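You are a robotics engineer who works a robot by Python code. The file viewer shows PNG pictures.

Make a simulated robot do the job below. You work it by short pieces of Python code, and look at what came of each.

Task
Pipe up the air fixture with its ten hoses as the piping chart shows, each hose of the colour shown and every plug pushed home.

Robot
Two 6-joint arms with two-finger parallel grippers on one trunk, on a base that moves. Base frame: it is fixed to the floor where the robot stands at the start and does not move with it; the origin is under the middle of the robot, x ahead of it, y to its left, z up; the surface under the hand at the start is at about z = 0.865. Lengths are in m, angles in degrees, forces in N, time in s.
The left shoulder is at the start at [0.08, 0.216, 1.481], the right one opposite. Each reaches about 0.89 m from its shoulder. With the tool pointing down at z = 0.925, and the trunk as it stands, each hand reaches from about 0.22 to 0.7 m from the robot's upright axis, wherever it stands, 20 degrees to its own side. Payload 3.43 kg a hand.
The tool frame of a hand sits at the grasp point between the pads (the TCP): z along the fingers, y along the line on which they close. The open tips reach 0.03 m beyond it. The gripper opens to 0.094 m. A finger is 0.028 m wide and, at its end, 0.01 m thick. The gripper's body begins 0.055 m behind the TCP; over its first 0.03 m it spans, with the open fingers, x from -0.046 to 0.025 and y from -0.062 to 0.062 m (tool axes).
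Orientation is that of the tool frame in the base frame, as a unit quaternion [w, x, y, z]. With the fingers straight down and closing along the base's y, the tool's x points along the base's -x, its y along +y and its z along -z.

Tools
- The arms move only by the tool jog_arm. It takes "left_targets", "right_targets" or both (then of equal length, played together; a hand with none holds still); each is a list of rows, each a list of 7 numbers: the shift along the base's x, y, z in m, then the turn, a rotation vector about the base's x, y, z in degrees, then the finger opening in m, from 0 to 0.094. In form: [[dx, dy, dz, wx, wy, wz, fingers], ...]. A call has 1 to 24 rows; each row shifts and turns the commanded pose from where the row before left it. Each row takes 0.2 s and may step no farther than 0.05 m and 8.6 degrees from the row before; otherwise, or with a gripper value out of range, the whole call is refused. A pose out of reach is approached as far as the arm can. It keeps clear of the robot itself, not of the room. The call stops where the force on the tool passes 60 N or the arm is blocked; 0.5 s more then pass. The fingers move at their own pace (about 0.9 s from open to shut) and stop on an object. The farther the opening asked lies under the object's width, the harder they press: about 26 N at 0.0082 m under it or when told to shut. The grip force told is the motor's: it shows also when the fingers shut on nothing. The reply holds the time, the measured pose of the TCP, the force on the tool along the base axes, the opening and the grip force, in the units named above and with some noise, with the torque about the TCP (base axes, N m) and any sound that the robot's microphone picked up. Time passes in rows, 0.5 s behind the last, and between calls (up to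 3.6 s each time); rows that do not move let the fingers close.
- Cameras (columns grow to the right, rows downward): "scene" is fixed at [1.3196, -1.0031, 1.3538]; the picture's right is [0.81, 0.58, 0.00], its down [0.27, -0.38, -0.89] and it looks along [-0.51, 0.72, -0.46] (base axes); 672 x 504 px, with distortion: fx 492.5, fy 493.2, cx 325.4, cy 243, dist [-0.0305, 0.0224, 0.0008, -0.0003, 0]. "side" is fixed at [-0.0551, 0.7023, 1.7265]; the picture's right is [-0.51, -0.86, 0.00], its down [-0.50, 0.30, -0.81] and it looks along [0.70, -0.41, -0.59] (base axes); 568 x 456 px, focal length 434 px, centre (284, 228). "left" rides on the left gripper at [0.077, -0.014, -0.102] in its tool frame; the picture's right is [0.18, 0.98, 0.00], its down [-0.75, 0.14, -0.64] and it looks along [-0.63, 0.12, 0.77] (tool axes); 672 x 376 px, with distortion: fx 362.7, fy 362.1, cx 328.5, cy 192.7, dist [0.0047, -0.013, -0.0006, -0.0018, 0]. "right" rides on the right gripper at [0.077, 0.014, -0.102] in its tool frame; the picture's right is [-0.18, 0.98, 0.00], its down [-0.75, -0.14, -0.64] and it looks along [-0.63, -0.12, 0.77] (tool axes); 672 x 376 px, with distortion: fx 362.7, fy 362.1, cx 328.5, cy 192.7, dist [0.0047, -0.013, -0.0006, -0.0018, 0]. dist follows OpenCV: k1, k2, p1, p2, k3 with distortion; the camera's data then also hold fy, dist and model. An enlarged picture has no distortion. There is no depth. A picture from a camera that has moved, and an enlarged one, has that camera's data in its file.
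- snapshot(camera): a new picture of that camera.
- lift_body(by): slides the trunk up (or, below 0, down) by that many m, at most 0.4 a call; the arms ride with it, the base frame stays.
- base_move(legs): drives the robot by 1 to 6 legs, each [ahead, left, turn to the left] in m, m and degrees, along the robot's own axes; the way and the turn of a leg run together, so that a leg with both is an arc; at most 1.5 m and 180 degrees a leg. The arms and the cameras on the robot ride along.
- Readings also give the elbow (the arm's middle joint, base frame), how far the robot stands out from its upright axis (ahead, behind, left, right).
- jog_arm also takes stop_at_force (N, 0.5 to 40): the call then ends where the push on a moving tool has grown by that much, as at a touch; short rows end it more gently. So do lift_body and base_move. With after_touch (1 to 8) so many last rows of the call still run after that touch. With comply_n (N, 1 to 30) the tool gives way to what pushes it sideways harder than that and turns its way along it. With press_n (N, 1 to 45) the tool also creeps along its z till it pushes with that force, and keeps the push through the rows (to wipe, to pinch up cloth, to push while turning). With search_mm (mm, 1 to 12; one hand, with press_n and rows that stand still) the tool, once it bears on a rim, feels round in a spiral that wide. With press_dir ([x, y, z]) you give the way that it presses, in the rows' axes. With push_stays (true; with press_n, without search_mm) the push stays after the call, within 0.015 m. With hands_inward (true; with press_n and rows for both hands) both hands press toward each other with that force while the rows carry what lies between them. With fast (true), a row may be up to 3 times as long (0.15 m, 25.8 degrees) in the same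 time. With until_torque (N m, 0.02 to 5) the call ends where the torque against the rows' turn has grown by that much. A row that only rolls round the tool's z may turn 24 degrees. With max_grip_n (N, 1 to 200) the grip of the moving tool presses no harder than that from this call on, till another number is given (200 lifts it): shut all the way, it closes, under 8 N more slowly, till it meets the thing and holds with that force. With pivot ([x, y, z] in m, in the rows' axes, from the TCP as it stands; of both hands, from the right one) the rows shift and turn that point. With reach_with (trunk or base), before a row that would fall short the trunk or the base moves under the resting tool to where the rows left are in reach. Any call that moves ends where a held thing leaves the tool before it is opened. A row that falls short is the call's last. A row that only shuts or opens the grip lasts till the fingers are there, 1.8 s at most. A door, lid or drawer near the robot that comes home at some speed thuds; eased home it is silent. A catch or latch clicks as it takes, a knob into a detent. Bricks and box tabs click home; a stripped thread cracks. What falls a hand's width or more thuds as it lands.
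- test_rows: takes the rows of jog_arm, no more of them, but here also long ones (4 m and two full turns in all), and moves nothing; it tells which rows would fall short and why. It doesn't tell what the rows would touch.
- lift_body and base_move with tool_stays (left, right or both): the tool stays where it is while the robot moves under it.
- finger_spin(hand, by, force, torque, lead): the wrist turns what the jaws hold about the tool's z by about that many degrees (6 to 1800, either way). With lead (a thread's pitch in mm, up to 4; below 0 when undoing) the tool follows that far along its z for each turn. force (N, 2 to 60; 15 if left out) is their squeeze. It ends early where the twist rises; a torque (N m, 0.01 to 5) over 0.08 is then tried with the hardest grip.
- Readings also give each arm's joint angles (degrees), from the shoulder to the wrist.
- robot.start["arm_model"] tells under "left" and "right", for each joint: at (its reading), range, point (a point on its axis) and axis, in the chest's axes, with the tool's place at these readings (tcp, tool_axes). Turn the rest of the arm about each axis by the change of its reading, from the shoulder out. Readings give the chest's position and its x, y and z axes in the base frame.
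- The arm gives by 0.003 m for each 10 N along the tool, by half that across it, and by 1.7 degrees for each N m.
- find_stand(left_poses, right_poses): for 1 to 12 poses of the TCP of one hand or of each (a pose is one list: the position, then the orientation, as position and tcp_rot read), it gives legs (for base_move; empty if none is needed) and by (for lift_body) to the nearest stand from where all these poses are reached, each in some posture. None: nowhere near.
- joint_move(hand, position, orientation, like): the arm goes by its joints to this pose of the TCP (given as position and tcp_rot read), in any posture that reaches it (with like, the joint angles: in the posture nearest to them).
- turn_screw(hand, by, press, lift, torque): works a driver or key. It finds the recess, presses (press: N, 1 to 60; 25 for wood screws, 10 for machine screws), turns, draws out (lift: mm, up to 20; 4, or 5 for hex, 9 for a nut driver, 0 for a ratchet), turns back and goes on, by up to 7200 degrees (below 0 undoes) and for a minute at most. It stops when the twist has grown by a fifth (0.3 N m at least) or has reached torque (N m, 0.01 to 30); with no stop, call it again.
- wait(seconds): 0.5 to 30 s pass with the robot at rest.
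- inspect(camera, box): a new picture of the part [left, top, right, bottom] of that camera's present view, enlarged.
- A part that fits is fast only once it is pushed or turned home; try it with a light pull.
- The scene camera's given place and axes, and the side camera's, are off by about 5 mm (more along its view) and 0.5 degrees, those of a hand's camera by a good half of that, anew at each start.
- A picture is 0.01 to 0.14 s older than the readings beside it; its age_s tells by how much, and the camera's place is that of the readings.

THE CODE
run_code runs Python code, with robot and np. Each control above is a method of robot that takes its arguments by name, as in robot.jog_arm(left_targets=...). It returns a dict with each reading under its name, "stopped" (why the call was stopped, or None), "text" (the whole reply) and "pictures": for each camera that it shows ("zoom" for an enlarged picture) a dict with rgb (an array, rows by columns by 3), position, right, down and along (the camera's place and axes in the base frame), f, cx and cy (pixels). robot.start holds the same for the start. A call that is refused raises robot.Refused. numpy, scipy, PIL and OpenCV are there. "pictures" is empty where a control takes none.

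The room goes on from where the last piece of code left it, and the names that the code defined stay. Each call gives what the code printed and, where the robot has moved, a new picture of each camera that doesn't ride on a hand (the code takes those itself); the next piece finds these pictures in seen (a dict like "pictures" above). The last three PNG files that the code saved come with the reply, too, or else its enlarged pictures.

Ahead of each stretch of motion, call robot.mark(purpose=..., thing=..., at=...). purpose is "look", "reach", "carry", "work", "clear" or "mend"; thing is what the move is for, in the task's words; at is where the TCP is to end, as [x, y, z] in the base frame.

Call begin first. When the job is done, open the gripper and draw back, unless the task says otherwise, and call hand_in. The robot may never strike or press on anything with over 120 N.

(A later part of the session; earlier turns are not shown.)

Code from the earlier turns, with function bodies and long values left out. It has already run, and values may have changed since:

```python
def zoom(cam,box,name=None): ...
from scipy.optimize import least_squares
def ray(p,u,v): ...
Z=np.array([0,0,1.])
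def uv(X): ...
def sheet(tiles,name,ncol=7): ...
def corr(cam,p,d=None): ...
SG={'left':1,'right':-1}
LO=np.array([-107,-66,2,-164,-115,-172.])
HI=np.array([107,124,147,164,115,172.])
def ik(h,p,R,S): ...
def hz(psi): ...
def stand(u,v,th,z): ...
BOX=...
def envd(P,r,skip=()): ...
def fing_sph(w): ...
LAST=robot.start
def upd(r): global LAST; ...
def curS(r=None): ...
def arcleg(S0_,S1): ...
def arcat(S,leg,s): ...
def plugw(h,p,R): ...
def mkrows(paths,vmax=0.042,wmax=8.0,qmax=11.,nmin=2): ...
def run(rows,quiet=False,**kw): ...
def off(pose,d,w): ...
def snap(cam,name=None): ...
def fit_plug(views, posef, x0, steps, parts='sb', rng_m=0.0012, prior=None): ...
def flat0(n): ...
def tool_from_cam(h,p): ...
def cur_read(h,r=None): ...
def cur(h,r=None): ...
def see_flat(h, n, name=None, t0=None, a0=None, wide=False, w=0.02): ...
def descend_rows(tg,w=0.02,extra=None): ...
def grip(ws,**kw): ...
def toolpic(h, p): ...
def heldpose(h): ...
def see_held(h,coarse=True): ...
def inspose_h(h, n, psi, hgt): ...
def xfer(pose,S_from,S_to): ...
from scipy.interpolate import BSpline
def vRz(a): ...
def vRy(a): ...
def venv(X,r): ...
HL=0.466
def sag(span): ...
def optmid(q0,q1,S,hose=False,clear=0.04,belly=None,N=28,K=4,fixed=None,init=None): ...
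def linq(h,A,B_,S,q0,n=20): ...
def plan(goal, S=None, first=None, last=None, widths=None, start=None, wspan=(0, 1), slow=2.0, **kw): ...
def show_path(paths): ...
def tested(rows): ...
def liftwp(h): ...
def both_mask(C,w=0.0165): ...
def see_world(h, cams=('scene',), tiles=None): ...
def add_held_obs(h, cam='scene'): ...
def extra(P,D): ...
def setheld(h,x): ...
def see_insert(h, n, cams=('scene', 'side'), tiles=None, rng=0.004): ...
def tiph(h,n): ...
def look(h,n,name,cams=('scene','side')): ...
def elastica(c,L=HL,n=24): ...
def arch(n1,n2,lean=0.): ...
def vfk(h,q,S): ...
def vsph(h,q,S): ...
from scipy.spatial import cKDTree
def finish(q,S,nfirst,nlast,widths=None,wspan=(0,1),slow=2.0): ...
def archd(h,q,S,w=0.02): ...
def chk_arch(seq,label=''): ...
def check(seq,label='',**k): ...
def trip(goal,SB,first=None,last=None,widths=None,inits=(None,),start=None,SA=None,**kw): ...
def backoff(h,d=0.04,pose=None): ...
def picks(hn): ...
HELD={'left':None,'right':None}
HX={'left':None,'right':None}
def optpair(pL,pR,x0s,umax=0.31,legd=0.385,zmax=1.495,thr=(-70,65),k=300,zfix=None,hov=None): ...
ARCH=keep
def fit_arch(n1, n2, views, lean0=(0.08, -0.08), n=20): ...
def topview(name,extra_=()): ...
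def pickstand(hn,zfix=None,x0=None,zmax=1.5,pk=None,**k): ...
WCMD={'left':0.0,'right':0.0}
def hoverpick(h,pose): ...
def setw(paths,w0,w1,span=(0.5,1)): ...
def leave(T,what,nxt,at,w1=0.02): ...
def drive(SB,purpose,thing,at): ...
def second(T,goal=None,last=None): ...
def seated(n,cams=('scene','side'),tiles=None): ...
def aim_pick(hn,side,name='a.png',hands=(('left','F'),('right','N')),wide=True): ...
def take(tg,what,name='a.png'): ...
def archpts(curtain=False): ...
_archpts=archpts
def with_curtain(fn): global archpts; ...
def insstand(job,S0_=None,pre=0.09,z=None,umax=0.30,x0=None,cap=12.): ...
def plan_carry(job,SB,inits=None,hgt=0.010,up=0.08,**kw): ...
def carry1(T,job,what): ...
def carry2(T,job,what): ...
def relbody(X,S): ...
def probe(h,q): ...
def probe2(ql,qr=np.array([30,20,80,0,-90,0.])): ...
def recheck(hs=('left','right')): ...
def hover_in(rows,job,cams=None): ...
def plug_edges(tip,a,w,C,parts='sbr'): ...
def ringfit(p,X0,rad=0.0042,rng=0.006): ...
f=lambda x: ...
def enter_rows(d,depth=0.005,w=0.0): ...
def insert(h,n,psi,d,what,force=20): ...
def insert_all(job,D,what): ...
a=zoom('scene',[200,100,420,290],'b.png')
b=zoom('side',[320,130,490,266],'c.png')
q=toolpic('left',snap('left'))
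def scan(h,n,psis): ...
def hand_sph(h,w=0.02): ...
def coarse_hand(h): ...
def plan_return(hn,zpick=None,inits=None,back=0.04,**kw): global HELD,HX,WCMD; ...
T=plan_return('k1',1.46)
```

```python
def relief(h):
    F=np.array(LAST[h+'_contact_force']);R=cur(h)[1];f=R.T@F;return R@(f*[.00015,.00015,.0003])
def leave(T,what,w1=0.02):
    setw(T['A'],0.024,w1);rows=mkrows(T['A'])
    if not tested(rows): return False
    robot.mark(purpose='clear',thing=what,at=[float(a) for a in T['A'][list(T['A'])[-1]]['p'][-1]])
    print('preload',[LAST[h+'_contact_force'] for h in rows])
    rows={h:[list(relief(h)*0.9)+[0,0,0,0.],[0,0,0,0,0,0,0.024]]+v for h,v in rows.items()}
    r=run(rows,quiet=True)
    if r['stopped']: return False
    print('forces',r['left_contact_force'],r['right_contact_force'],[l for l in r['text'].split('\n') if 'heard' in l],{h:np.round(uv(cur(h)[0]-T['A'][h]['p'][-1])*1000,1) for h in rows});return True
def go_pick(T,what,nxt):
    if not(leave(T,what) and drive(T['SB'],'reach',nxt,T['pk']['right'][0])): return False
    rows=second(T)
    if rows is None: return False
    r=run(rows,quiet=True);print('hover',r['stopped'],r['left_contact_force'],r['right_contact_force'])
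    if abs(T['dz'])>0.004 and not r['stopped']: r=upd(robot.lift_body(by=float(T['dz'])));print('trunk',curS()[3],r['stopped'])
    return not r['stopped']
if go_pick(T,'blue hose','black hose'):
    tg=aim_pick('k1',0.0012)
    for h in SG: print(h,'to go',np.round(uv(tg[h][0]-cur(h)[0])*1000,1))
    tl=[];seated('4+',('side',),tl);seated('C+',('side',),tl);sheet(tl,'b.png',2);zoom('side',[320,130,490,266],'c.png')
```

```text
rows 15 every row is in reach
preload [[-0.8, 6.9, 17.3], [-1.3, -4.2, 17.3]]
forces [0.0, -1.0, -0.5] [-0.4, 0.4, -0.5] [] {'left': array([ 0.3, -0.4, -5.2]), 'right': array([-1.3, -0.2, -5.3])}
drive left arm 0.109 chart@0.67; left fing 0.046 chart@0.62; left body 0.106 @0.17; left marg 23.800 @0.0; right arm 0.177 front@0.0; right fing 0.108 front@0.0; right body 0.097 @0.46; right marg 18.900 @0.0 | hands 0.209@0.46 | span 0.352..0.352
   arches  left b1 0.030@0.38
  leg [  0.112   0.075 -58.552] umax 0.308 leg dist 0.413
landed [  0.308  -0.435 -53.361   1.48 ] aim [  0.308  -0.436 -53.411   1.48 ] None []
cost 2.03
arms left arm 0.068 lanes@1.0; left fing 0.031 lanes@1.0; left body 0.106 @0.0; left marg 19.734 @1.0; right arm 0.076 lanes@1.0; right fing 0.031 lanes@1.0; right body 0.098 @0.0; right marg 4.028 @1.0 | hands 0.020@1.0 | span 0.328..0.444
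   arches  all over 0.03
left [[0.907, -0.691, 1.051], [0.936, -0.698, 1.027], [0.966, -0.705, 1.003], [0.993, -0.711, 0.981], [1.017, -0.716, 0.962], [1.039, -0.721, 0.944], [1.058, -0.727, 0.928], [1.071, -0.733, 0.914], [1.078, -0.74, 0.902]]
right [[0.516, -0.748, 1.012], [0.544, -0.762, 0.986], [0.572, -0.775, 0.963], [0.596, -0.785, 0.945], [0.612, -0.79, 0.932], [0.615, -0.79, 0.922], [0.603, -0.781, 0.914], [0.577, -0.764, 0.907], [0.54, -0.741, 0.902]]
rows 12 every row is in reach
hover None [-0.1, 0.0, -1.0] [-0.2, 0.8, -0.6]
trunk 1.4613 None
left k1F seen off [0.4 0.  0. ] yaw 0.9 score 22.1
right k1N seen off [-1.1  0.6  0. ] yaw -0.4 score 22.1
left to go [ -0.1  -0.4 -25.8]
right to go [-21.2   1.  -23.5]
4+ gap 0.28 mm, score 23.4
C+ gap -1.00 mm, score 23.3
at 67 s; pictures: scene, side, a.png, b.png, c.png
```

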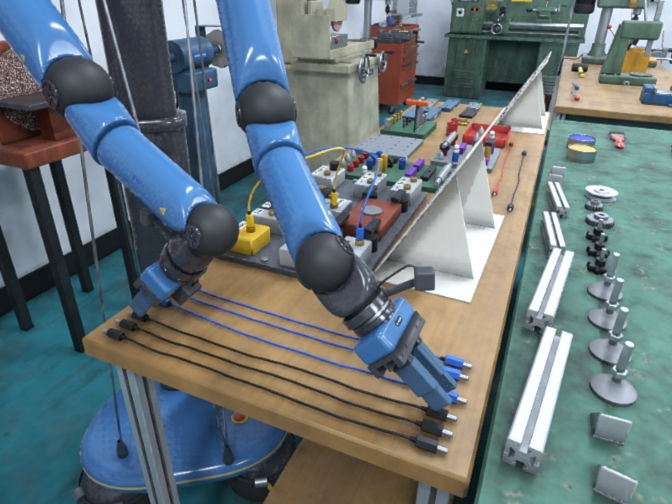

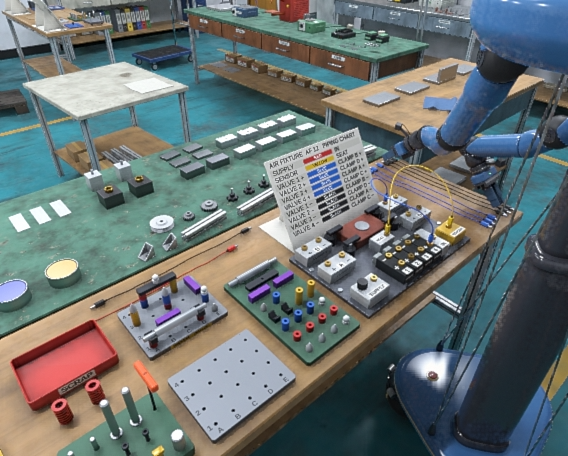

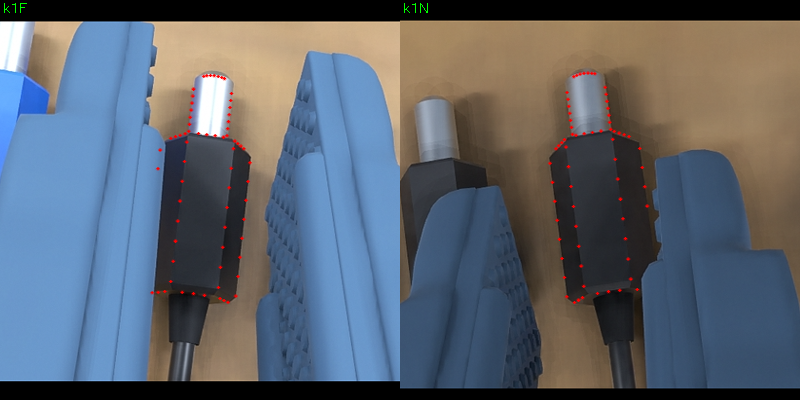

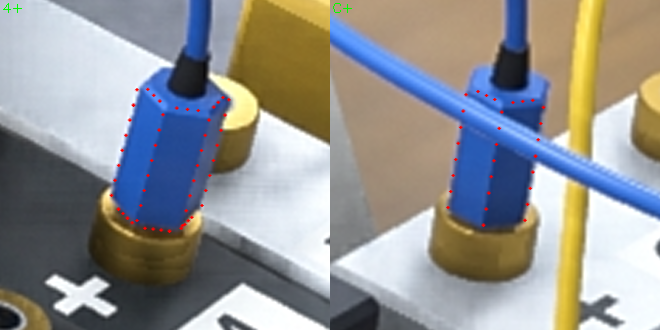

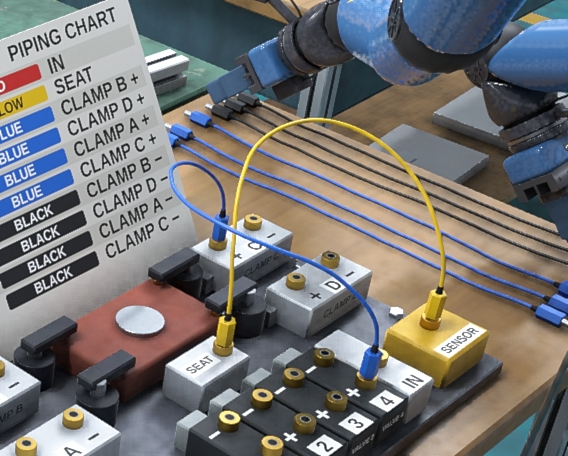

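```python
def relief(h): return np.array(LAST[h+'_contact_force'])*[.00025,.00025,.00045]
def optgen(q0,q1,SA,SB=None,hose=False,clear=0.04,aclear=0.035,fixed=None,init=None,N=20,K=4,NS=9,nfev=45,lean=20.,wdown=1.5,zmin=0.99,curtain=True):
    hs=list(q0);kn=np.r_[[0]*3,np.linspace(0,1,K),[1]*3];nb=K+2;gv=np.array([kn[i+1:i+4].mean() for i in range(nb)])
    B=BSpline.design_matrix(np.linspace(0,1,N),kn,3).toarray();two=SB is not None
    if two:
        leg=arcleg(SA,SB);Sw=np.array([arcat(SA,leg,t) for t in np.linspace(0,1,NS+2)[1:-1]]);Sw[:,3]=np.linspace(SA[3],SB[3],NS);Sarr=np.vstack([np.tile(SA,(N,1)),Sw,np.tile(SB,(N,1))]);gv=np.r_[gv[1:]/2,0.5+gv[1:-1]/2]
    else: Sarr=np.tile(SA,(N,1));gv=gv[1:-1]
    if init is None: x0=np.concatenate([(q0[h]+np.outer(gv,q1[h]-q0[h])).ravel() for h in hs])
    elif isinstance(init,dict): x0=np.concatenate([np.array([np.interp(gv,[0,.5,1],[q0[h][i],init[h][i],q1[h][i]]) for i in range(6)]).T.ravel() for h in hs])
    else: x0=init
    def ctl(x): return {h:np.vstack([q0[h],x.reshape(len(hs),-1,6)[i],q1[h]]) for i,h in enumerate(hs)}
    def Q(x): return {h:(np.vstack([B@c[:nb],np.tile(c[nb-1],(NS,1)),B@c[nb-1:]]) if two else B@c) for h,c in ctl(x).items()}
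    n=len(Sarr);i_=np.arange(n)[:,None];fx={h:vsph(h,np.tile(q,(n,1)),Sarr) for h,q in (fixed or {}).items()}
    def ramp(v,target,k=5.):
        return np.minimum(target,np.minimum(v[0]+(target-np.minimum(v[0],target))*i_/N*k,v[-1]+(target-np.minimum(v[-1],target))*(n-1-i_)/N*k))
    AP,AR=_archpts(curtain);tree=cKDTree(AP);RS_=vRz(Sarr[:,2]);parts=[slice(0,N),slice(n-N,n)] if two else [slice(0,N)]
    cache={}
    def hand(h,q):
        key=(h,q.tobytes())
        if key in cache: return cache[key]
        o=vsph(h,q,Sarr);X,rr,p,R,rel,a=o;r=[]
        for s_ in parts: r+=[np.diff(p[s_],axis=0).ravel()*12,np.diff(p[s_],2,axis=0).ravel()*45,np.diff(R[s_],axis=0).ravel()*2.5,np.diff(q[s_],axis=0).ravel()*0.02,np.diff(q[s_],2,axis=0).ravel()*0.1]
        d=venv(X,rr);r.append(np.maximum(0,ramp(d,clear)-d).ravel()*150)
        dd,j=tree.query(X.reshape(-1,3));d=(dd-AR[j]).reshape(X.shape[:2])-rr;r.append(np.maximum(0,ramp(d,aclear,3.5)-d).ravel()*120)
        m=np.c_[q-LO,HI-q,q[:,2:3]-20,-q[:,4:5]-8];r.append(np.maximum(0,ramp(m,8.)-m).ravel()*0.5)
        Qb=np.einsum('nki,nij->nkj',X-np.c_[Sarr[:,:2],np.zeros(n)][:,None],RS_);db=np.linalg.norm(np.maximum(np.maximum(np.array([-.2,-.08,0])-Qb,Qb-[.0,.08,2]),0),axis=-1)-rr
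        r.append(np.maximum(0,ramp(db,0.06)-db).ravel()*100)
        if len(cache)>200: cache.clear()
        cache[key]=(o,np.concatenate(r));return cache[key]
    def f(x):
        r=[];sp=dict(fx)
        for h,q in Q(x).items(): sp[h],rr=hand(h,q);r.append(rr)
        if len(sp)==2:
            A,Bq=sp['left'],sp['right'];d=(np.linalg.norm(A[0][:,:,None]-Bq[0][:,None],axis=-1)-A[1][:,None]-Bq[1]).min(2)
            r.append(np.maximum(0,ramp(d,0.05)-d).ravel()*100)
            if hose:
                ch=Bq[4]-A[4];sn=np.linalg.norm(ch,axis=1)[:,None];e=ch/sn
                ca=np.clip(-(A[5]*e).sum(1),-1,1)[:,None];cb=np.clip((Bq[5]*e).sum(1),-1,1)[:,None]
                sl=HL-sn-0.05*((1-ca)+(1-cb));r.append(np.maximum(0,ramp(sl,0.02)-sl).ravel()*200);r.append(np.maximum(0,0.21-sn).ravel()*100)
                t=np.linspace(.15,.85,6)[None,:,None];k=np.sqrt(np.clip(HL**2-sn**2,0,1))*0.55
                Pm=(1-t)**3*A[4][:,None]+3*t*(1-t)**2*(A[4]-A[5]*k)[:,None]+3*t*t*(1-t)*(Bq[4]-Bq[5]*k)[:,None]+t**3*Bq[4][:,None]
                d=venv(Pm,0.003);r.append(np.maximum(0,ramp(d,0.03)-d).ravel()*60)
                dd=tree.query(Pm.reshape(-1,3))[0].reshape(Pm.shape[:2]);r.append(np.maximum(0,ramp(dd,0.04,1.5)-dd).ravel()*30)
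                if two:
                    nl=np.cross(Z,e[N]);nl/=np.linalg.norm(nl);up=Z*np.cos(np.radians(lean))+nl*np.sin(np.radians(lean))
                    for o,sg in((A,1),(Bq,-1)):
                        dirn=up+e[N]*sg*0.25;r.append((o[5][N]+dirn/np.linalg.norm(dirn))*wdown*3);r.append([max(0,zmin+0.045-o[4][N,2])*60])
                    r.append([(A[4][N,2]-Bq[4][N,2])*5])
        return np.concatenate(r)
    so=least_squares(f,x0,max_nfev=nfev,x_scale=10.,ftol=2e-3);Bd=BSpline.design_matrix(np.linspace(0,1,120),kn,3).toarray();c=ctl(so.x)
    return dict(cost=so.cost,A={h:Bd@c[h][:nb] for h in hs},B={h:Bd@c[h][nb-1:] for h in hs} if two else None,x2=np.concatenate([c[h][nb:-1].ravel() for h in hs]) if two else so.x)
def show_path(paths):
    for h in paths:
        print(h,np.round(np.array([uv(plugw(h,paths[h]['p'][i],paths[h]['R'][i])[0]) for i in np.linspace(0,199,7).astype(int)]),3).tolist(),'axis',np.round(uv(plugw(h,paths[h]['p'][-1],paths[h]['R'][-1])[1]),2))
if take(tg,'black hose'):
    BOX['lanes']=([.51,-.72,.85],[1.085,-.622,.866]);BOX['lanes2']=([.51,-.81,.85],[1.085,-.76,.866])
    job={'left':('4-',-65),'right':('C-',100)};Si=insstand(job)
    T=plan_carry(job,Si)
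```

```text
descend left arm 0.024 lanes@1.0; left fing -0.013 lanes@0.98; left body 0.116 @0.0; left marg 4.585 @1.0; right arm 0.031 lanes@1.0; right fing -0.013 lanes@1.0; right body 0.098 @0.0; right marg 3.081 @0.0 | hands 0.024@0.0 | span 0.447..0.468
   arches  all over 0.03
rows 6 every row is in reach
down None {'left': array([-0.3,  0.8, -0.2]), 'right': array([-0.2, -0.5,  0.4])} {'left': array([-1.4,  0.9,  0.4]), 'right': array([-0.4, -0.4, -0.5])}
grip [(0.0148, 26.2, [-0.2, -1.3, 0.4]), (0.0148, 26.1, [-0.3, 0.4, -0.1])]
left held: along 0.2 w -0.9 y -0.2 mm pitch 1.6 yaw 0.3 roll 2 score 23.1
right held: along -1.3 w -1.4 y -0.1 mm pitch 1.7 yaw 0.0 roll -1 score 24.1
stand [ 0.216 -0.431 -0.091  1.461]
   left ('4-', -65) [  7 -15 110  41 -82 -73] m=33 env front 0.031 body 0.075 {'b1': np.float64(0.007)}
   right ('C-', 100) [   0   39   33   47  -86 -110] m=11 env lanes 0.062 body 0.116 {}
cost 5.3
arms 1 left arm 0.025 lanes@0.0; left fing 0.002 lanes@0.0; left body 0.076 @1.0; left marg 5.534 @0.0; right arm 0.031 lanes@0.0; right fing 0.002 table@0.0; right body 0.098 @0.1; right marg 3.872 @0.16 | hands 0.031@0.14 | span 0.211..0.467
   arches  all over 0.03
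left [[1.078, -0.739, 0.858], [1.073, -0.739, 0.887], [0.975, -0.742, 0.907], [0.84, -0.737, 0.924], [0.723, -0.715, 0.942], [0.63, -0.679, 0.972], [0.541, -0.635, 1.021]] axis [-0.28  0.23 -0.93]
right [[0.517, -0.74, 0.856], [0.535, -0.748, 0.881], [0.575, -0.846, 0.916], [0.595, -0.913, 0.931], [0.592, -0.95, 0.949], [0.583, -0.973, 0.968], [0.569, -0.989, 0.991]] axis [-0.34 -0.25 -0.91]
drive left arm 0.145 front@0.0; left fing 0.106 front@0.54; left body 0.076 @0.33; left marg 8.000 @0.0; right arm 0.154 chart@1.0; right fing 0.089 CD@1.0; right body 0.113 @0.5; right marg 8.000 @0.0 | hands 0.234@0.0 | span 0.335..0.335
   arches  all over 0.03
  leg [-0.086 -0.039 53.21 ] umax 0.308 leg dist 0.415
arms 2 left arm 0.053 front@1.0; left fing 0.008 front@1.0; left body 0.073 @0.65; left marg 8.000 @0.0; right arm 0.084 CD@1.0; right fing 0.008 CD@1.0; right body 0.113 @0.0; right marg 8.000 @0.0 | hands 0.220@1.0 | span 0.242..0.335
   arches  left b1 -0.004@0.63
left [[0.517, -0.364, 1.021], [0.529, -0.371, 1.038], [0.55, -0.373, 1.037], [0.579, -0.36, 1.009], [0.604, -0.339, 0.975], [0.619, -0.327, 0.945], [0.623, -0.33, 0.923]] axis [-0.  0. -1.]
right [[0.817, -0.554, 0.991], [0.819, -0.531, 0.976], [0.819, -0.509, 0.963], [0.818, -0.495, 0.956], [0.817, -0.489, 0.952], [0.817, -0.483, 0.943], [0.815, -0.477, 0.923]] axis [ 0.  0. -1.]
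rows 19 8
at 70 s; pictures: scene, side, a.png
```

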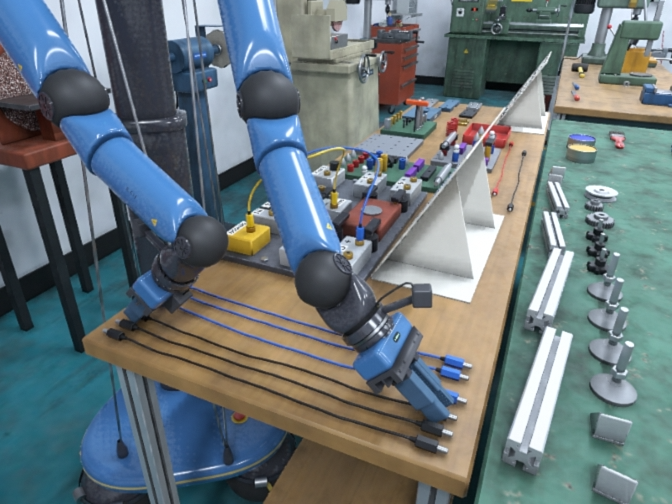

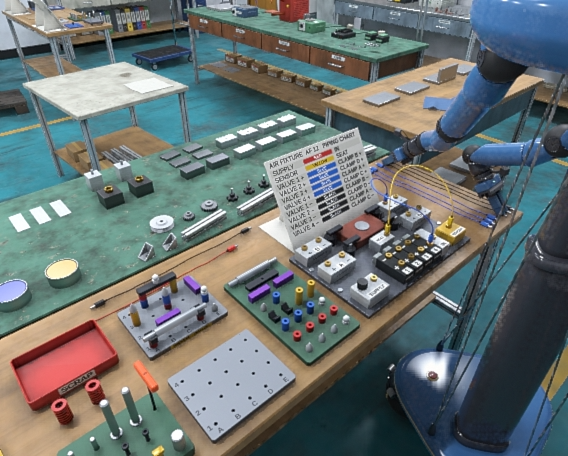

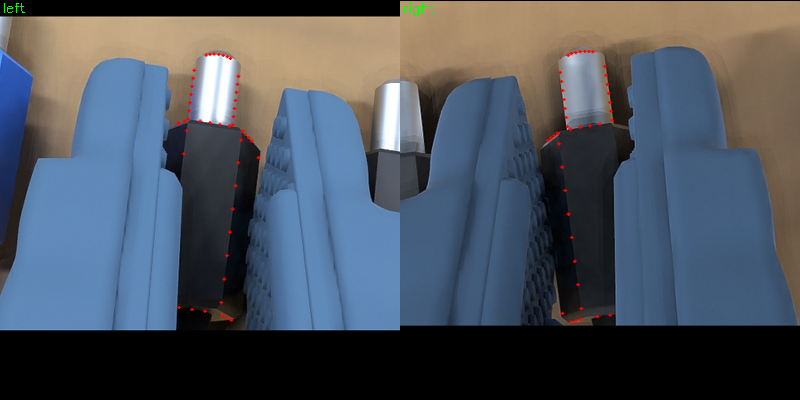

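```python
def optgen(q0,q1,SA,SB=None,hose=False,clear=0.04,aclear=0.035,fixed=None,init=None,N=20,K=4,NS=9,nfev=45,lean=20.,wdown=1.5,zmin=1.0,curtain=True,belly=0.90):
    hs=list(q0);kn=np.r_[[0]*3,np.linspace(0,1,K),[1]*3];nb=K+2;gv=np.array([kn[i+1:i+4].mean() for i in range(nb)])
    B=BSpline.design_matrix(np.linspace(0,1,N),kn,3).toarray();two=SB is not None
    if two:
        leg=arcleg(SA,SB);Sw=np.array([arcat(SA,leg,t) for t in np.linspace(0,1,NS+2)[1:-1]]);Sarr=np.vstack([np.tile(SA,(N,1)),Sw,np.tile(SB,(N,1))]);gv=np.r_[gv[1:]/2,0.5+gv[1:-1]/2]
    else: Sarr=np.tile(SA,(N,1));gv=gv[1:-1]
    if init is None: x0=np.concatenate([(q0[h]+np.outer(gv,q1[h]-q0[h])).ravel() for h in hs])
    elif isinstance(init,dict): x0=np.concatenate([np.array([np.interp(gv,[0,.5,1],[q0[h][i],init[h][i],q1[h][i]]) for i in range(6)]).T.ravel() for h in hs])
    else: x0=init
    def ctl(x): return {h:np.vstack([q0[h],x.reshape(len(hs),-1,6)[i],q1[h]]) for i,h in enumerate(hs)}
    def Q(x): return {h:(np.vstack([B@c[:nb],np.tile(c[nb-1],(NS,1)),B@c[nb-1:]]) if two else B@c) for h,c in ctl(x).items()}
    n=len(Sarr);i_=np.arange(n)[:,None];fx={h:vsph(h,np.tile(q,(n,1)),Sarr) for h,q in (fixed or {}).items()}
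    def ramp(v,target,k=5.):
        return np.minimum(target,np.minimum(v[0]+(target-np.minimum(v[0],target))*i_/N*k,v[-1]+(target-np.minimum(v[-1],target))*(n-1-i_)/N*k))
    AP,AR=_archpts(curtain);tree=cKDTree(AP);RS_=vRz(Sarr[:,2]);parts=[slice(0,N),slice(n-N,n)] if two else [slice(0,N)]
    cache={}
    def hand(h,q):
        key=(h,q.tobytes())
        if key in cache: return cache[key]
        o=vsph(h,q,Sarr);X,rr,p,R,rel,a=o;r=[]
        for s_ in parts: r+=[np.diff(p[s_],axis=0).ravel()*12,np.diff(p[s_],2,axis=0).ravel()*45,np.diff(R[s_],axis=0).ravel()*2.5,np.diff(q[s_],axis=0).ravel()*0.02,np.diff(q[s_],2,axis=0).ravel()*0.1]
        d=venv(X,rr);r.append(np.maximum(0,ramp(d,clear)-d).ravel()*150)
        dd,j=tree.query(X.reshape(-1,3));d=(dd-AR[j]).reshape(X.shape[:2])-rr;r.append(np.maximum(0,ramp(d,aclear,3.5)-d).ravel()*120)
        m=np.c_[q-LO,HI-q,q[:,2:3]-20,-q[:,4:5]-8];r.append(np.maximum(0,ramp(m,8.)-m).ravel()*0.5)
        Qb=np.einsum('nki,nij->nkj',X-np.c_[Sarr[:,:2],np.zeros(n)][:,None],RS_);db=np.linalg.norm(np.maximum(np.maximum(np.array([-.2,-.08,0])-Qb,Qb-[.0,.08,2]),0),axis=-1)-rr
        r.append(np.maximum(0,ramp(db,0.06)-db).ravel()*100)
        if len(cache)>200: cache.clear()
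        cache[key]=(o,np.concatenate(r));return cache[key]
    def f(x):
        r=[];sp=dict(fx)
        for h,q in Q(x).items(): sp[h],rr=hand(h,q);r.append(rr)
        if len(sp)==2:
            A,Bq=sp['left'],sp['right'];d=(np.linalg.norm(A[0][:,:,None]-Bq[0][:,None],axis=-1)-A[1][:,None]-Bq[1]).min(2)
            r.append(np.maximum(0,ramp(d,0.05)-d).ravel()*100)
            if hose:
                ch=Bq[4]-A[4];sn=np.linalg.norm(ch,axis=1)[:,None];e=ch/sn
                ca=np.clip(-(A[5]*e).sum(1),-1,1)[:,None];cb=np.clip((Bq[5]*e).sum(1),-1,1)[:,None]
                sl=HL-sn-0.05*((1-ca)+(1-cb));r.append(np.maximum(0,ramp(sl,0.02)-sl).ravel()*200);r.append(np.maximum(0,0.21-sn).ravel()*100)
                t=np.linspace(.15,.85,6)[None,:,None];k=np.sqrt(np.clip(HL**2-sn**2,0,1))*0.55
                Pm=(1-t)**3*A[4][:,None]+3*t*(1-t)**2*(A[4]-A[5]*k)[:,None]+3*t*t*(1-t)*(Bq[4]-Bq[5]*k)[:,None]+t**3*Bq[4][:,None]
                d=venv(Pm,0.003);r.append(np.maximum(0,ramp(d,0.03)-d).ravel()*60)
                dd=tree.query(Pm.reshape(-1,3))[0].reshape(Pm.shape[:2]);r.append(np.maximum(0,ramp(dd,0.04,1.5)-dd).ravel()*30)
                if two:
                    upn=np.clip(-(A[5][:,2]+Bq[5][:,2])/2/0.8,0,1);b=((A[4][:,2]+Bq[4][:,2])/2-sag(sn[:,0])*(1-upn))[:,None];r.append(np.maximum(0,ramp(b,belly,4.)-b).ravel()*45)
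                    nl=np.cross(Z,e[N]);nl/=np.linalg.norm(nl);up=Z*np.cos(np.radians(lean))+nl*np.sin(np.radians(lean))
                    for o,sg in((A,1),(Bq,-1)):
                        dirn=up+e[N]*sg*0.25;r.append((o[5][N]+dirn/np.linalg.norm(dirn))*wdown*3);r.append([max(0,zmin+0.045-o[4][N,2])*60])
                    r.append([(A[4][N,2]-Bq[4][N,2])*5])
        return np.concatenate(r)
    so=least_squares(f,x0,max_nfev=nfev,x_scale=10.,ftol=2e-3);Bd=BSpline.design_matrix(np.linspace(0,1,120),kn,3).toarray();c=ctl(so.x)
    return dict(cost=so.cost,A={h:Bd@c[h][:nb] for h in hs},B={h:Bd@c[h][nb-1:] for h in hs} if two else None,x2=np.concatenate([c[h][nb:-1].ravel() for h in hs]) if two else so.x)
def plan_carry(job,SB,inits=None,hgt=0.010,up=0.08,come={},**kw):
    goal={h:inspose_h(h,n,p,hgt) for h,(n,p) in job.items()}
    last={h:(goal[h][0]+Z*come.get(h,(0.008,0.028))[1]-hz(job[h][1])*come.get(h,(0.008,0.028))[0],goal[h][1]) for h in job}
    if inits is None: inits=[{h:ik(h,last[h][0]+Z*up-hz(job[h][1])*0.03,goal[h][1],SB)[0] for h in job}]
    return trip(goal,SB,first={h:liftwp(h) for h in job},last=last,hose=True,inits=inits,**kw)
scan('left','4-',range(40,71,5))
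job={'left':('4-',55),'right':('C-',95)};Si=insstand(job,x0=([.2,-.5,-.15],[.15,-.6,.1],[.2,-.45,-.4]))
T=plan_carry(job,Si,come={'left':(0.03,0.04)})
```

```text
left 4- 40 {'y': 0.036, 'b1': -0.004} front 0.037
left 4- 45 {'y': 0.028, 'b1': -0.001} front 0.034
left 4- 50 {'y': 0.021, 'b1': 0.002} front 0.033
left 4- 55 {'y': 0.016, 'b1': 0.005} front 0.033
left 4- 60 {'y': 0.012, 'b1': 0.008} front 0.033
left 4- 65 {'y': 0.011, 'b1': 0.012} front 0.033
left 4- 70 {'y': 0.008, 'b1': 0.014} front 0.033
stand [ 0.196 -0.601  7.41   1.461]
   left ('4-', 55) [-24 -10 105 -40 -82  73] m=33 env front 0.031 body 0.101 {'y': np.float64(0.015), 'b1': np.float64(0.005)}
   right ('C-', 95) [ -9  39  34  50 -71 -96] m=12 env lanes 0.062 body 0.112 {}
cost 5.34
arms 1 left arm 0.025 lanes@0.0; left fing 0.002 lanes@0.0; left body 0.104 @1.0; left marg 5.534 @0.0; right arm 0.031 lanes@0.0; right fing 0.002 table@0.0; right body 0.098 @0.12; right marg 3.877 @0.16 | hands 0.030@0.16 | span 0.219..0.467
   arches  all over 0.03
left [[1.078, -0.739, 0.858], [1.082, -0.739, 0.894], [1.098, -0.739, 0.987], [1.063, -0.738, 1.064], [0.975, -0.732, 1.102], [0.883, -0.719, 1.116], [0.81, -0.703, 1.119]] axis [ 0.23  0.41 -0.88]
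right [[0.517, -0.74, 0.856], [0.535, -0.741, 0.88], [0.589, -0.756, 0.905], [0.636, -0.774, 0.917], [0.649, -0.775, 0.933], [0.628, -0.765, 0.97], [0.592, -0.752, 1.024]] axis [-0.28  0.23 -0.93]
drive left arm 0.133 front@0.0; left fing 0.170 chart@0.46; left body 0.104 @0.71; left marg 7.997 @0.0; right arm 0.189 CD@1.0; right fing 0.110 front@1.0; right body 0.104 @0.0; right marg 10.718 @0.0 | hands 0.155@0.08 | span 0.219..0.219
   arches  all over 0.03
  leg [-0.04  -0.207 60.711] umax 0.308 leg dist 0.39
arms 2 left arm 0.053 front@1.0; left fing 0.008 front@1.0; left body 0.101 @1.0; left marg 7.997 @0.0; right arm 0.084 lanes@1.0; right fing 0.008 CD@1.0; right body 0.104 @0.0; right marg 10.718 @0.0 | hands 0.149@0.76 | span 0.209..0.245
   arches  left y 0.023@1.0; left b1 0.010@1.0
left [[0.676, -0.295, 1.119], [0.643, -0.312, 1.097], [0.628, -0.33, 1.068], [0.622, -0.346, 1.032], [0.613, -0.355, 0.99], [0.611, -0.348, 0.952], [0.623, -0.33, 0.923]] axis [ 0.  0. -1.]
right [[0.611, -0.509, 1.024], [0.657, -0.514, 1.0], [0.705, -0.515, 0.98], [0.751, -0.507, 0.966], [0.792, -0.494, 0.956], [0.815, -0.483, 0.943], [0.815, -0.477, 0.923]] axis [ 0.  0. -1.]
rows 19 11
at 70 s; pictures: none, as the robot has not moved
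```

```python
job={'left':('4-',61),'right':('C-',95)}
T=plan_carry(job,Si,come={'left':(0.03,0.04)})
if carry1(T,job,'black hose'):
    snap('scene','b.png');carry2(T,job,'black hose')
    sheet(recheck(),'a.png',2);rows=second(T)
```

```text
cost 7.94
arms 1 left arm 0.025 lanes@0.0; left fing 0.002 lanes@0.0; left body 0.102 @1.0; left marg 5.534 @0.0; right arm 0.031 lanes@0.0; right fing 0.002 table@0.0; right body 0.098 @0.1; right marg 3.724 @0.14 | hands 0.029@0.14 | span 0.209..0.467
   arches  all over 0.03
left [[1.078, -0.739, 0.858], [1.087, -0.741, 0.91], [1.087, -0.745, 0.992], [0.999, -0.757, 1.063], [0.893, -0.745, 1.088], [0.785, -0.731, 1.087], [0.647, -0.716, 1.077]] axis [-0.18  0.04 -0.98]
right [[0.517, -0.74, 0.856], [0.545, -0.742, 0.885], [0.593, -0.761, 0.908], [0.645, -0.807, 0.923], [0.679, -0.858, 0.932], [0.693, -0.907, 0.961], [0.698, -0.95, 1.017]] axis [-0.32 -0.24 -0.92]
drive left arm 0.124 front@0.0; left fing 0.163 front@0.79; left body 0.102 @0.5; left marg 7.955 @0.0; right arm 0.143 chart@1.0; right fing 0.101 chart@1.0; right body 0.109 @0.29; right marg 24.438 @0.0 | hands 0.121@0.29 | span 0.237..0.237
   arches  all over 0.03
  leg [-0.04  -0.207 60.711] umax 0.308 leg dist 0.39
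arms 2 left arm 0.053 front@1.0; left fing 0.008 front@1.0; left body 0.101 @1.0; left marg 7.955 @0.0; right arm 0.084 lanes@1.0; right fing 0.008 CD@1.0; right body 0.109 @0.0; right marg 21.243 @1.0 | hands 0.109@0.47 | span 0.224..0.243
   arches  left y 0.015@0.98; left b1 0.013@1.0
left [[0.608, -0.443, 1.077], [0.616, -0.429, 1.064], [0.622, -0.41, 1.044], [0.621, -0.386, 1.012], [0.613, -0.361, 0.972], [0.615, -0.345, 0.945], [0.623, -0.33, 0.923]] axis [-0. -0. -1.]
right [[0.836, -0.513, 1.017], [0.833, -0.505, 1.009], [0.83, -0.497, 0.998], [0.825, -0.49, 0.979], [0.818, -0.485, 0.955], [0.816, -0.481, 0.938], [0.815, -0.477, 0.923]] axis [-0. -0. -1.]
rows 25 9
rows 25 every row is in reach
lifted None [(0.0148, [-0.9, -0.3, 0.6]), (0.0148, [0.3, -0.5, -0.1])] []
drive left arm 0.124 front@0.0; left fing 0.164 front@0.79; left body 0.101 @0.17; left marg 7.400 @0.0; right arm 0.143 chart@1.0; right fing 0.103 CD@1.0; right body 0.109 @0.46; right marg 24.400 @0.0 | hands 0.121@1.0 | span 0.236..0.236
   arches  all over 0.03
  leg [-0.04  -0.207 60.707] umax 0.308 leg dist 0.39
landed [ 0.196 -0.596  6.967  1.46 ] aim [ 0.196 -0.601  7.41   1.461] None []
left held: along 0.3 w -1.3 y 0.1 mm pitch 1.9 yaw 0.2 roll -0 score 21.8
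right held: along -1.8 w 0.3 y 0.1 mm pitch 0.9 yaw -0.1 roll -0 score 22.1
cost 0.37
arms left arm 0.053 front@1.0; left fing 0.008 front@1.0; left body 0.101 @1.0; left marg 7.270 @0.0; right arm 0.084 lanes@1.0; right fing 0.008 CD@1.0; right body 0.109 @0.0; right marg 21.463 @1.0 | hands 0.118@0.0 | span 0.233..0.243
   arches  left y 0.015@0.98; left b1 0.013@1.0
left [[0.609, -0.443, 1.077], [0.611, -0.422, 1.049], [0.612, -0.401, 1.02], [0.611, -0.379, 0.992], [0.61, -0.358, 0.965], [0.616, -0.344, 0.944], [0.623, -0.33, 0.923]] axis [ 0. -0. -1.]
right [[0.836, -0.511, 1.018], [0.833, -0.504, 0.999], [0.829, -0.497, 0.982], [0.823, -0.491, 0.966], [0.817, -0.485, 0.951], [0.816, -0.481, 0.937], [0.815, -0.477, 0.923]] axis [ 0.  0. -1.]
rows 8 every row is in reach
at 80 s; pictures: scene, side, b.png, a.png
```

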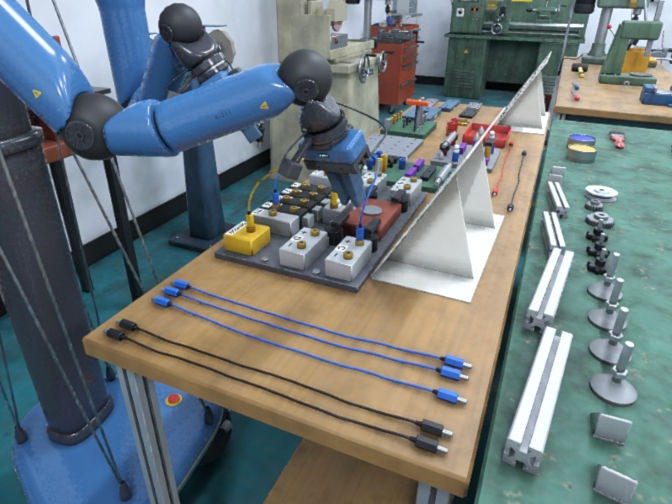

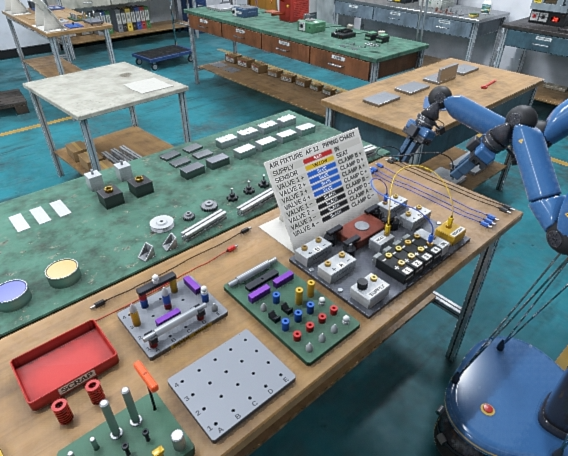

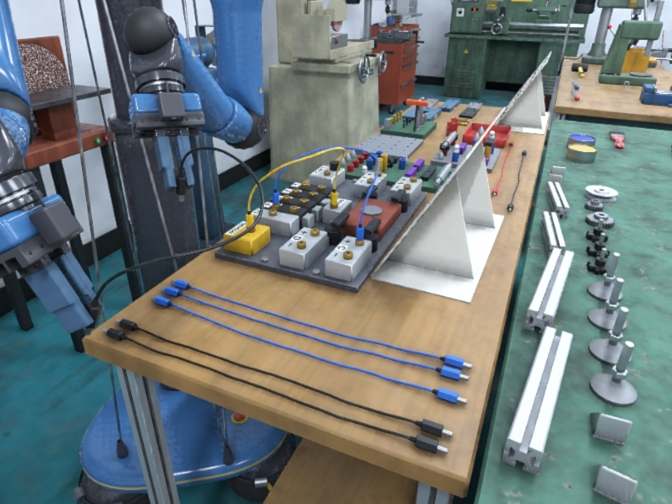

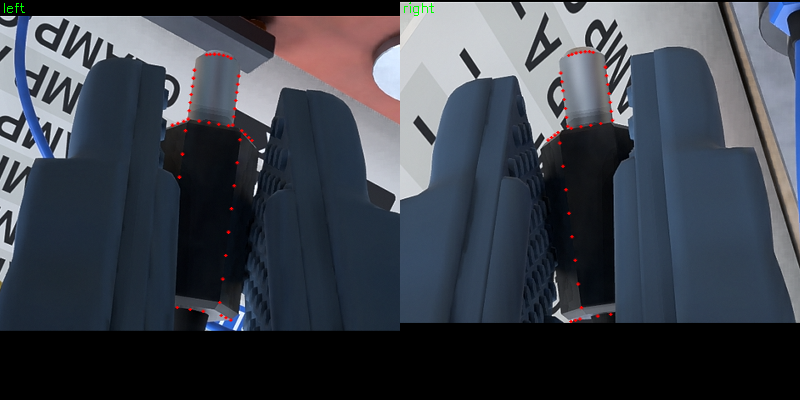

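```python
D=hover_in(rows,job)
```

```text
hover None [(0.0148, [-0.4, -0.3, 0.4]), (0.0148, [-0.3, 0.2, 0.0])] []
   outline fit [-0.6  0. ] -> [ 2.1 -1.8] 6.4
Traceback (most recent call last):
  File "code57", line 4, in hover_in
    tl=[];D={h:see_insert(h,n,tiles=tl) for h,(n,ps) in job.items()};sheet(tl,'a.png',3)
               ~~~~~~~~~~^^^^^^^^^^^^^^
  File "code36", line 13, in see_insert
    f=lambda x:(tip0+pc['right']*x[0]+pc['down']*x[1],R@a0,R@HW[h]);x,s2=fit_plug([(pc,mk)],f,[0,0],[G[2:5]*.6,G[2:5]*.6] if c==h else [G,G],rng_m=0.0008);tip,a,w=f(x)
                                                                         ~~~~~~~~^^^^^^^^^^^^^^^^^^^^^^^^^^^^^^^^^^^^^^^^^^^^^^^^^^^^^^^^^^^^^^^^^^^^^^^^^
  File "code26", line 61, in fit_plug
    so=least_squares(f,x,loss='cauchy',f_scale=1.0,x_scale=1e-3);x=so.x
  File "code26", line 60, in f
    return np.concatenate(r)
           ~~~~~~~~~~~~~~^^^
ValueError: need at least one array to concatenate
at 83 s; pictures: scene, side, 775_zoom.png, 777_zoom.png
```

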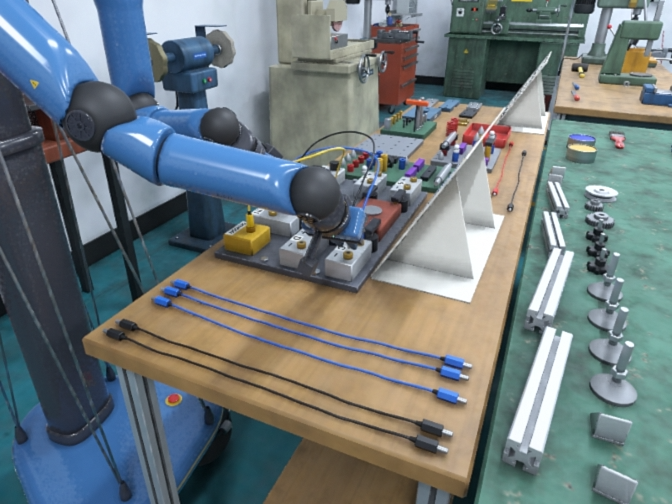

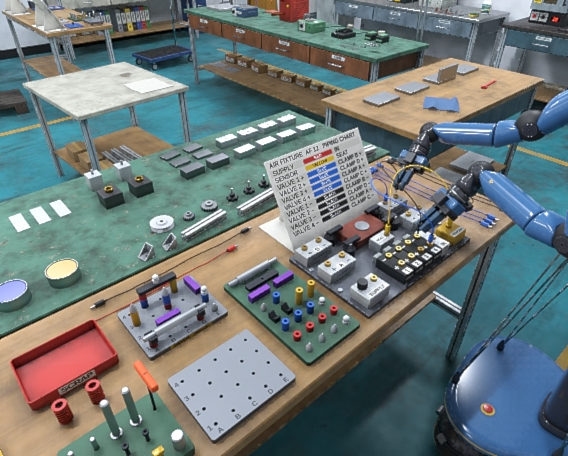

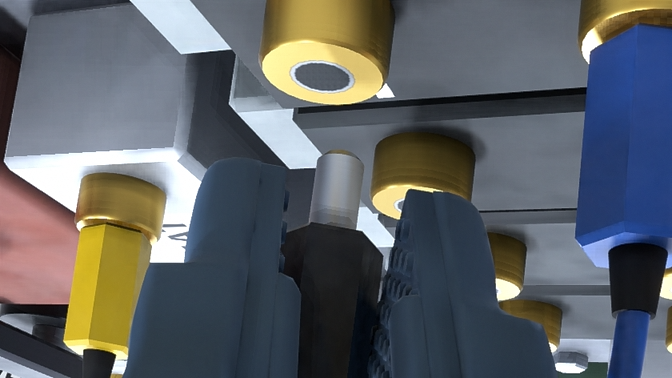

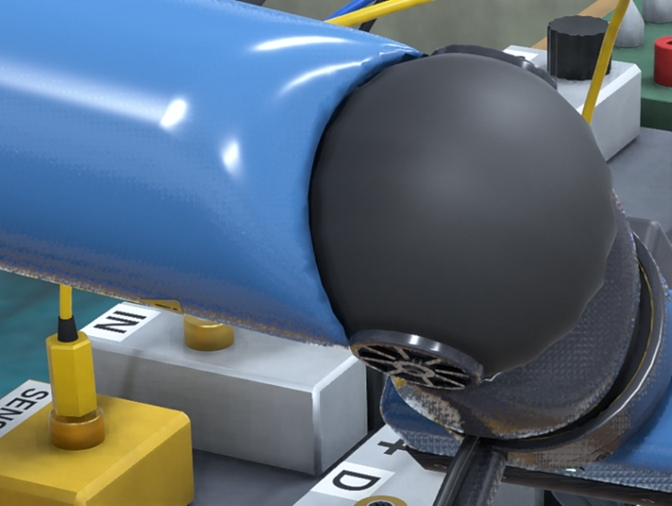

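```python
_fit_plug=fit_plug if '_fit_plug' not in globals() else _fit_plug
def fit_plug(views,posef,x0,steps,**k):
    try: return _fit_plug(views,posef,x0,steps,**k)
    except ValueError: return np.array(x0,float),0.
def measure(job):
    tl=[];D={h:see_insert(h,n,tiles=tl) for h,(n,ps) in job.items()};sheet(tl,'a.png',3)
    zoom('scene',[200,100,420,290],'b.png');zoom('side',[290,130,490,300],'c.png');return D
D=measure(job)
```

```text
outline fit [-1.   0.4] -> [ 2.5 -2.1] 6.3
left 4- left: ring 0.87 [ 3.  -3.4] plug 22 [0.1 0.2] ok | scene: ring 0.41 [0. 0.] plug 0 [0. 0.] NO | side: ring 0.90 [0. 0.] plug 23 [-0.2  2.7] ok 
   tip-socket (u,v,z) mm [-2.56  4.27 10.97] sd [0.21 0.39 0.37] by readings [-0.1  0.4 11. ] resid 1.1
right C- right: ring 0.84 [-2.2 -1. ] plug 22 [0.2 0.2] ok | scene: ring 0.93 [0. 0.] plug 16 [-2.4  4.4] NO | side: ring 0.96 [0. 0.] plug 23 [-2.  -0.9] ok 
   tip-socket (u,v,z) mm [ 1.93  0.11 10.75] sd [0.19 0.53 0.37] by readings [-0.2 -0.3 10.5] resid 0.7
at 83 s; pictures: a.png, b.png, c.png
```

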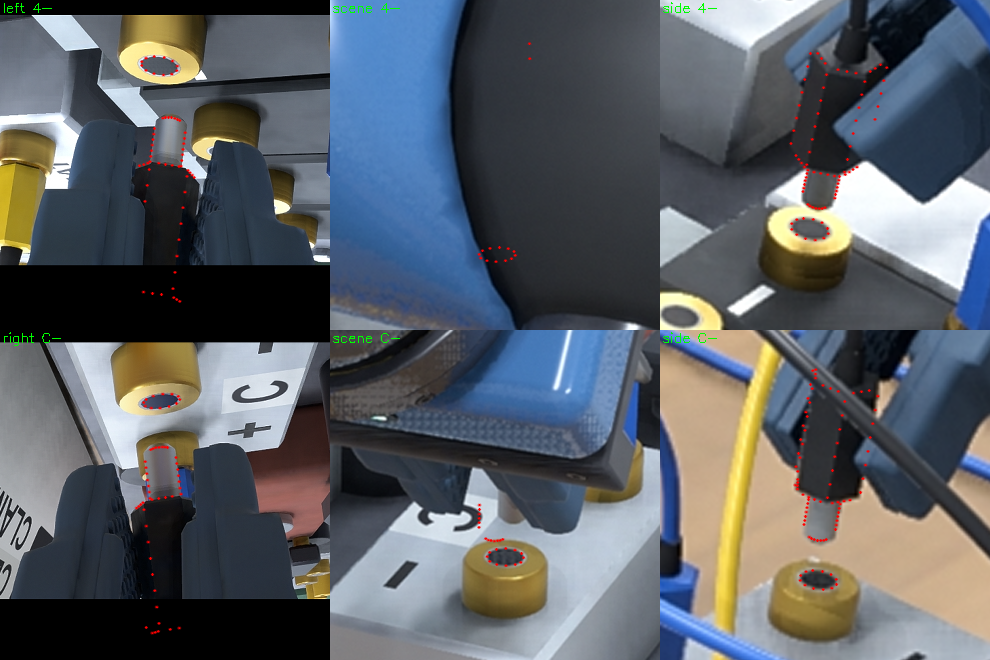

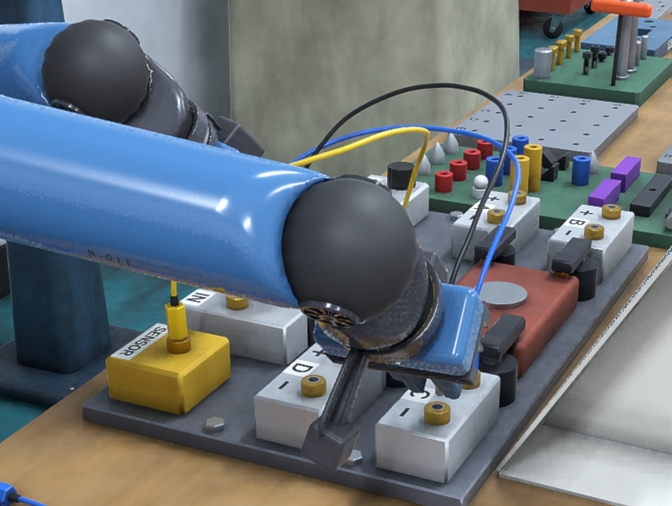

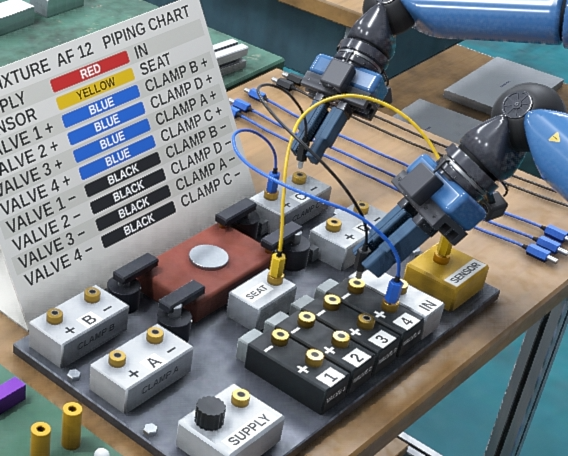

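```python
insert_all(job,D,'black hose')
a=zoom('scene',[200,100,420,290],'b.png');b=zoom('side',[320,130,490,266],'c.png')
```

```text
t 84.1 stopped stopped in row 4 (left hand): the force on the tool changed by as much as was asked; the commanded pose now lies on the row's line, as far along as the tool got 
   left: uv [ 0.6122 -0.3527  0.952 ] F [-2.0, -0.8, -0.8] w 0.0148 g 25.9 q [-26  -7 105 -41 -89  77] 
   right: uv [ 0.8202 -0.5036  0.9575] F [-0.5, 0.3, -0.3] w 0.0148 g 26.3 q [ -9  36  43  49 -75 -91] 
   stand [ 0.1951 -0.5964  6.9304  1.4606]
   > left joints allow a turn about the tool's z of: [250.0, -90.0]
   > stopped in row 4 (left hand): the force on the tool changed by as much as was asked; the commanded pose now lies on the row's line, as far along as the tool got
left 4- entered: depth -1.7 F [-2.  -0.8 -0.8] stopped in row 4 (left hand): the force on the tool changed by as much as was asked; the commanded pose now lies on the row's line, as far along as the tool got
CHECK
NOT DONE
at 84 s; pictures: scene, side, a.png, b.png, c.png
```

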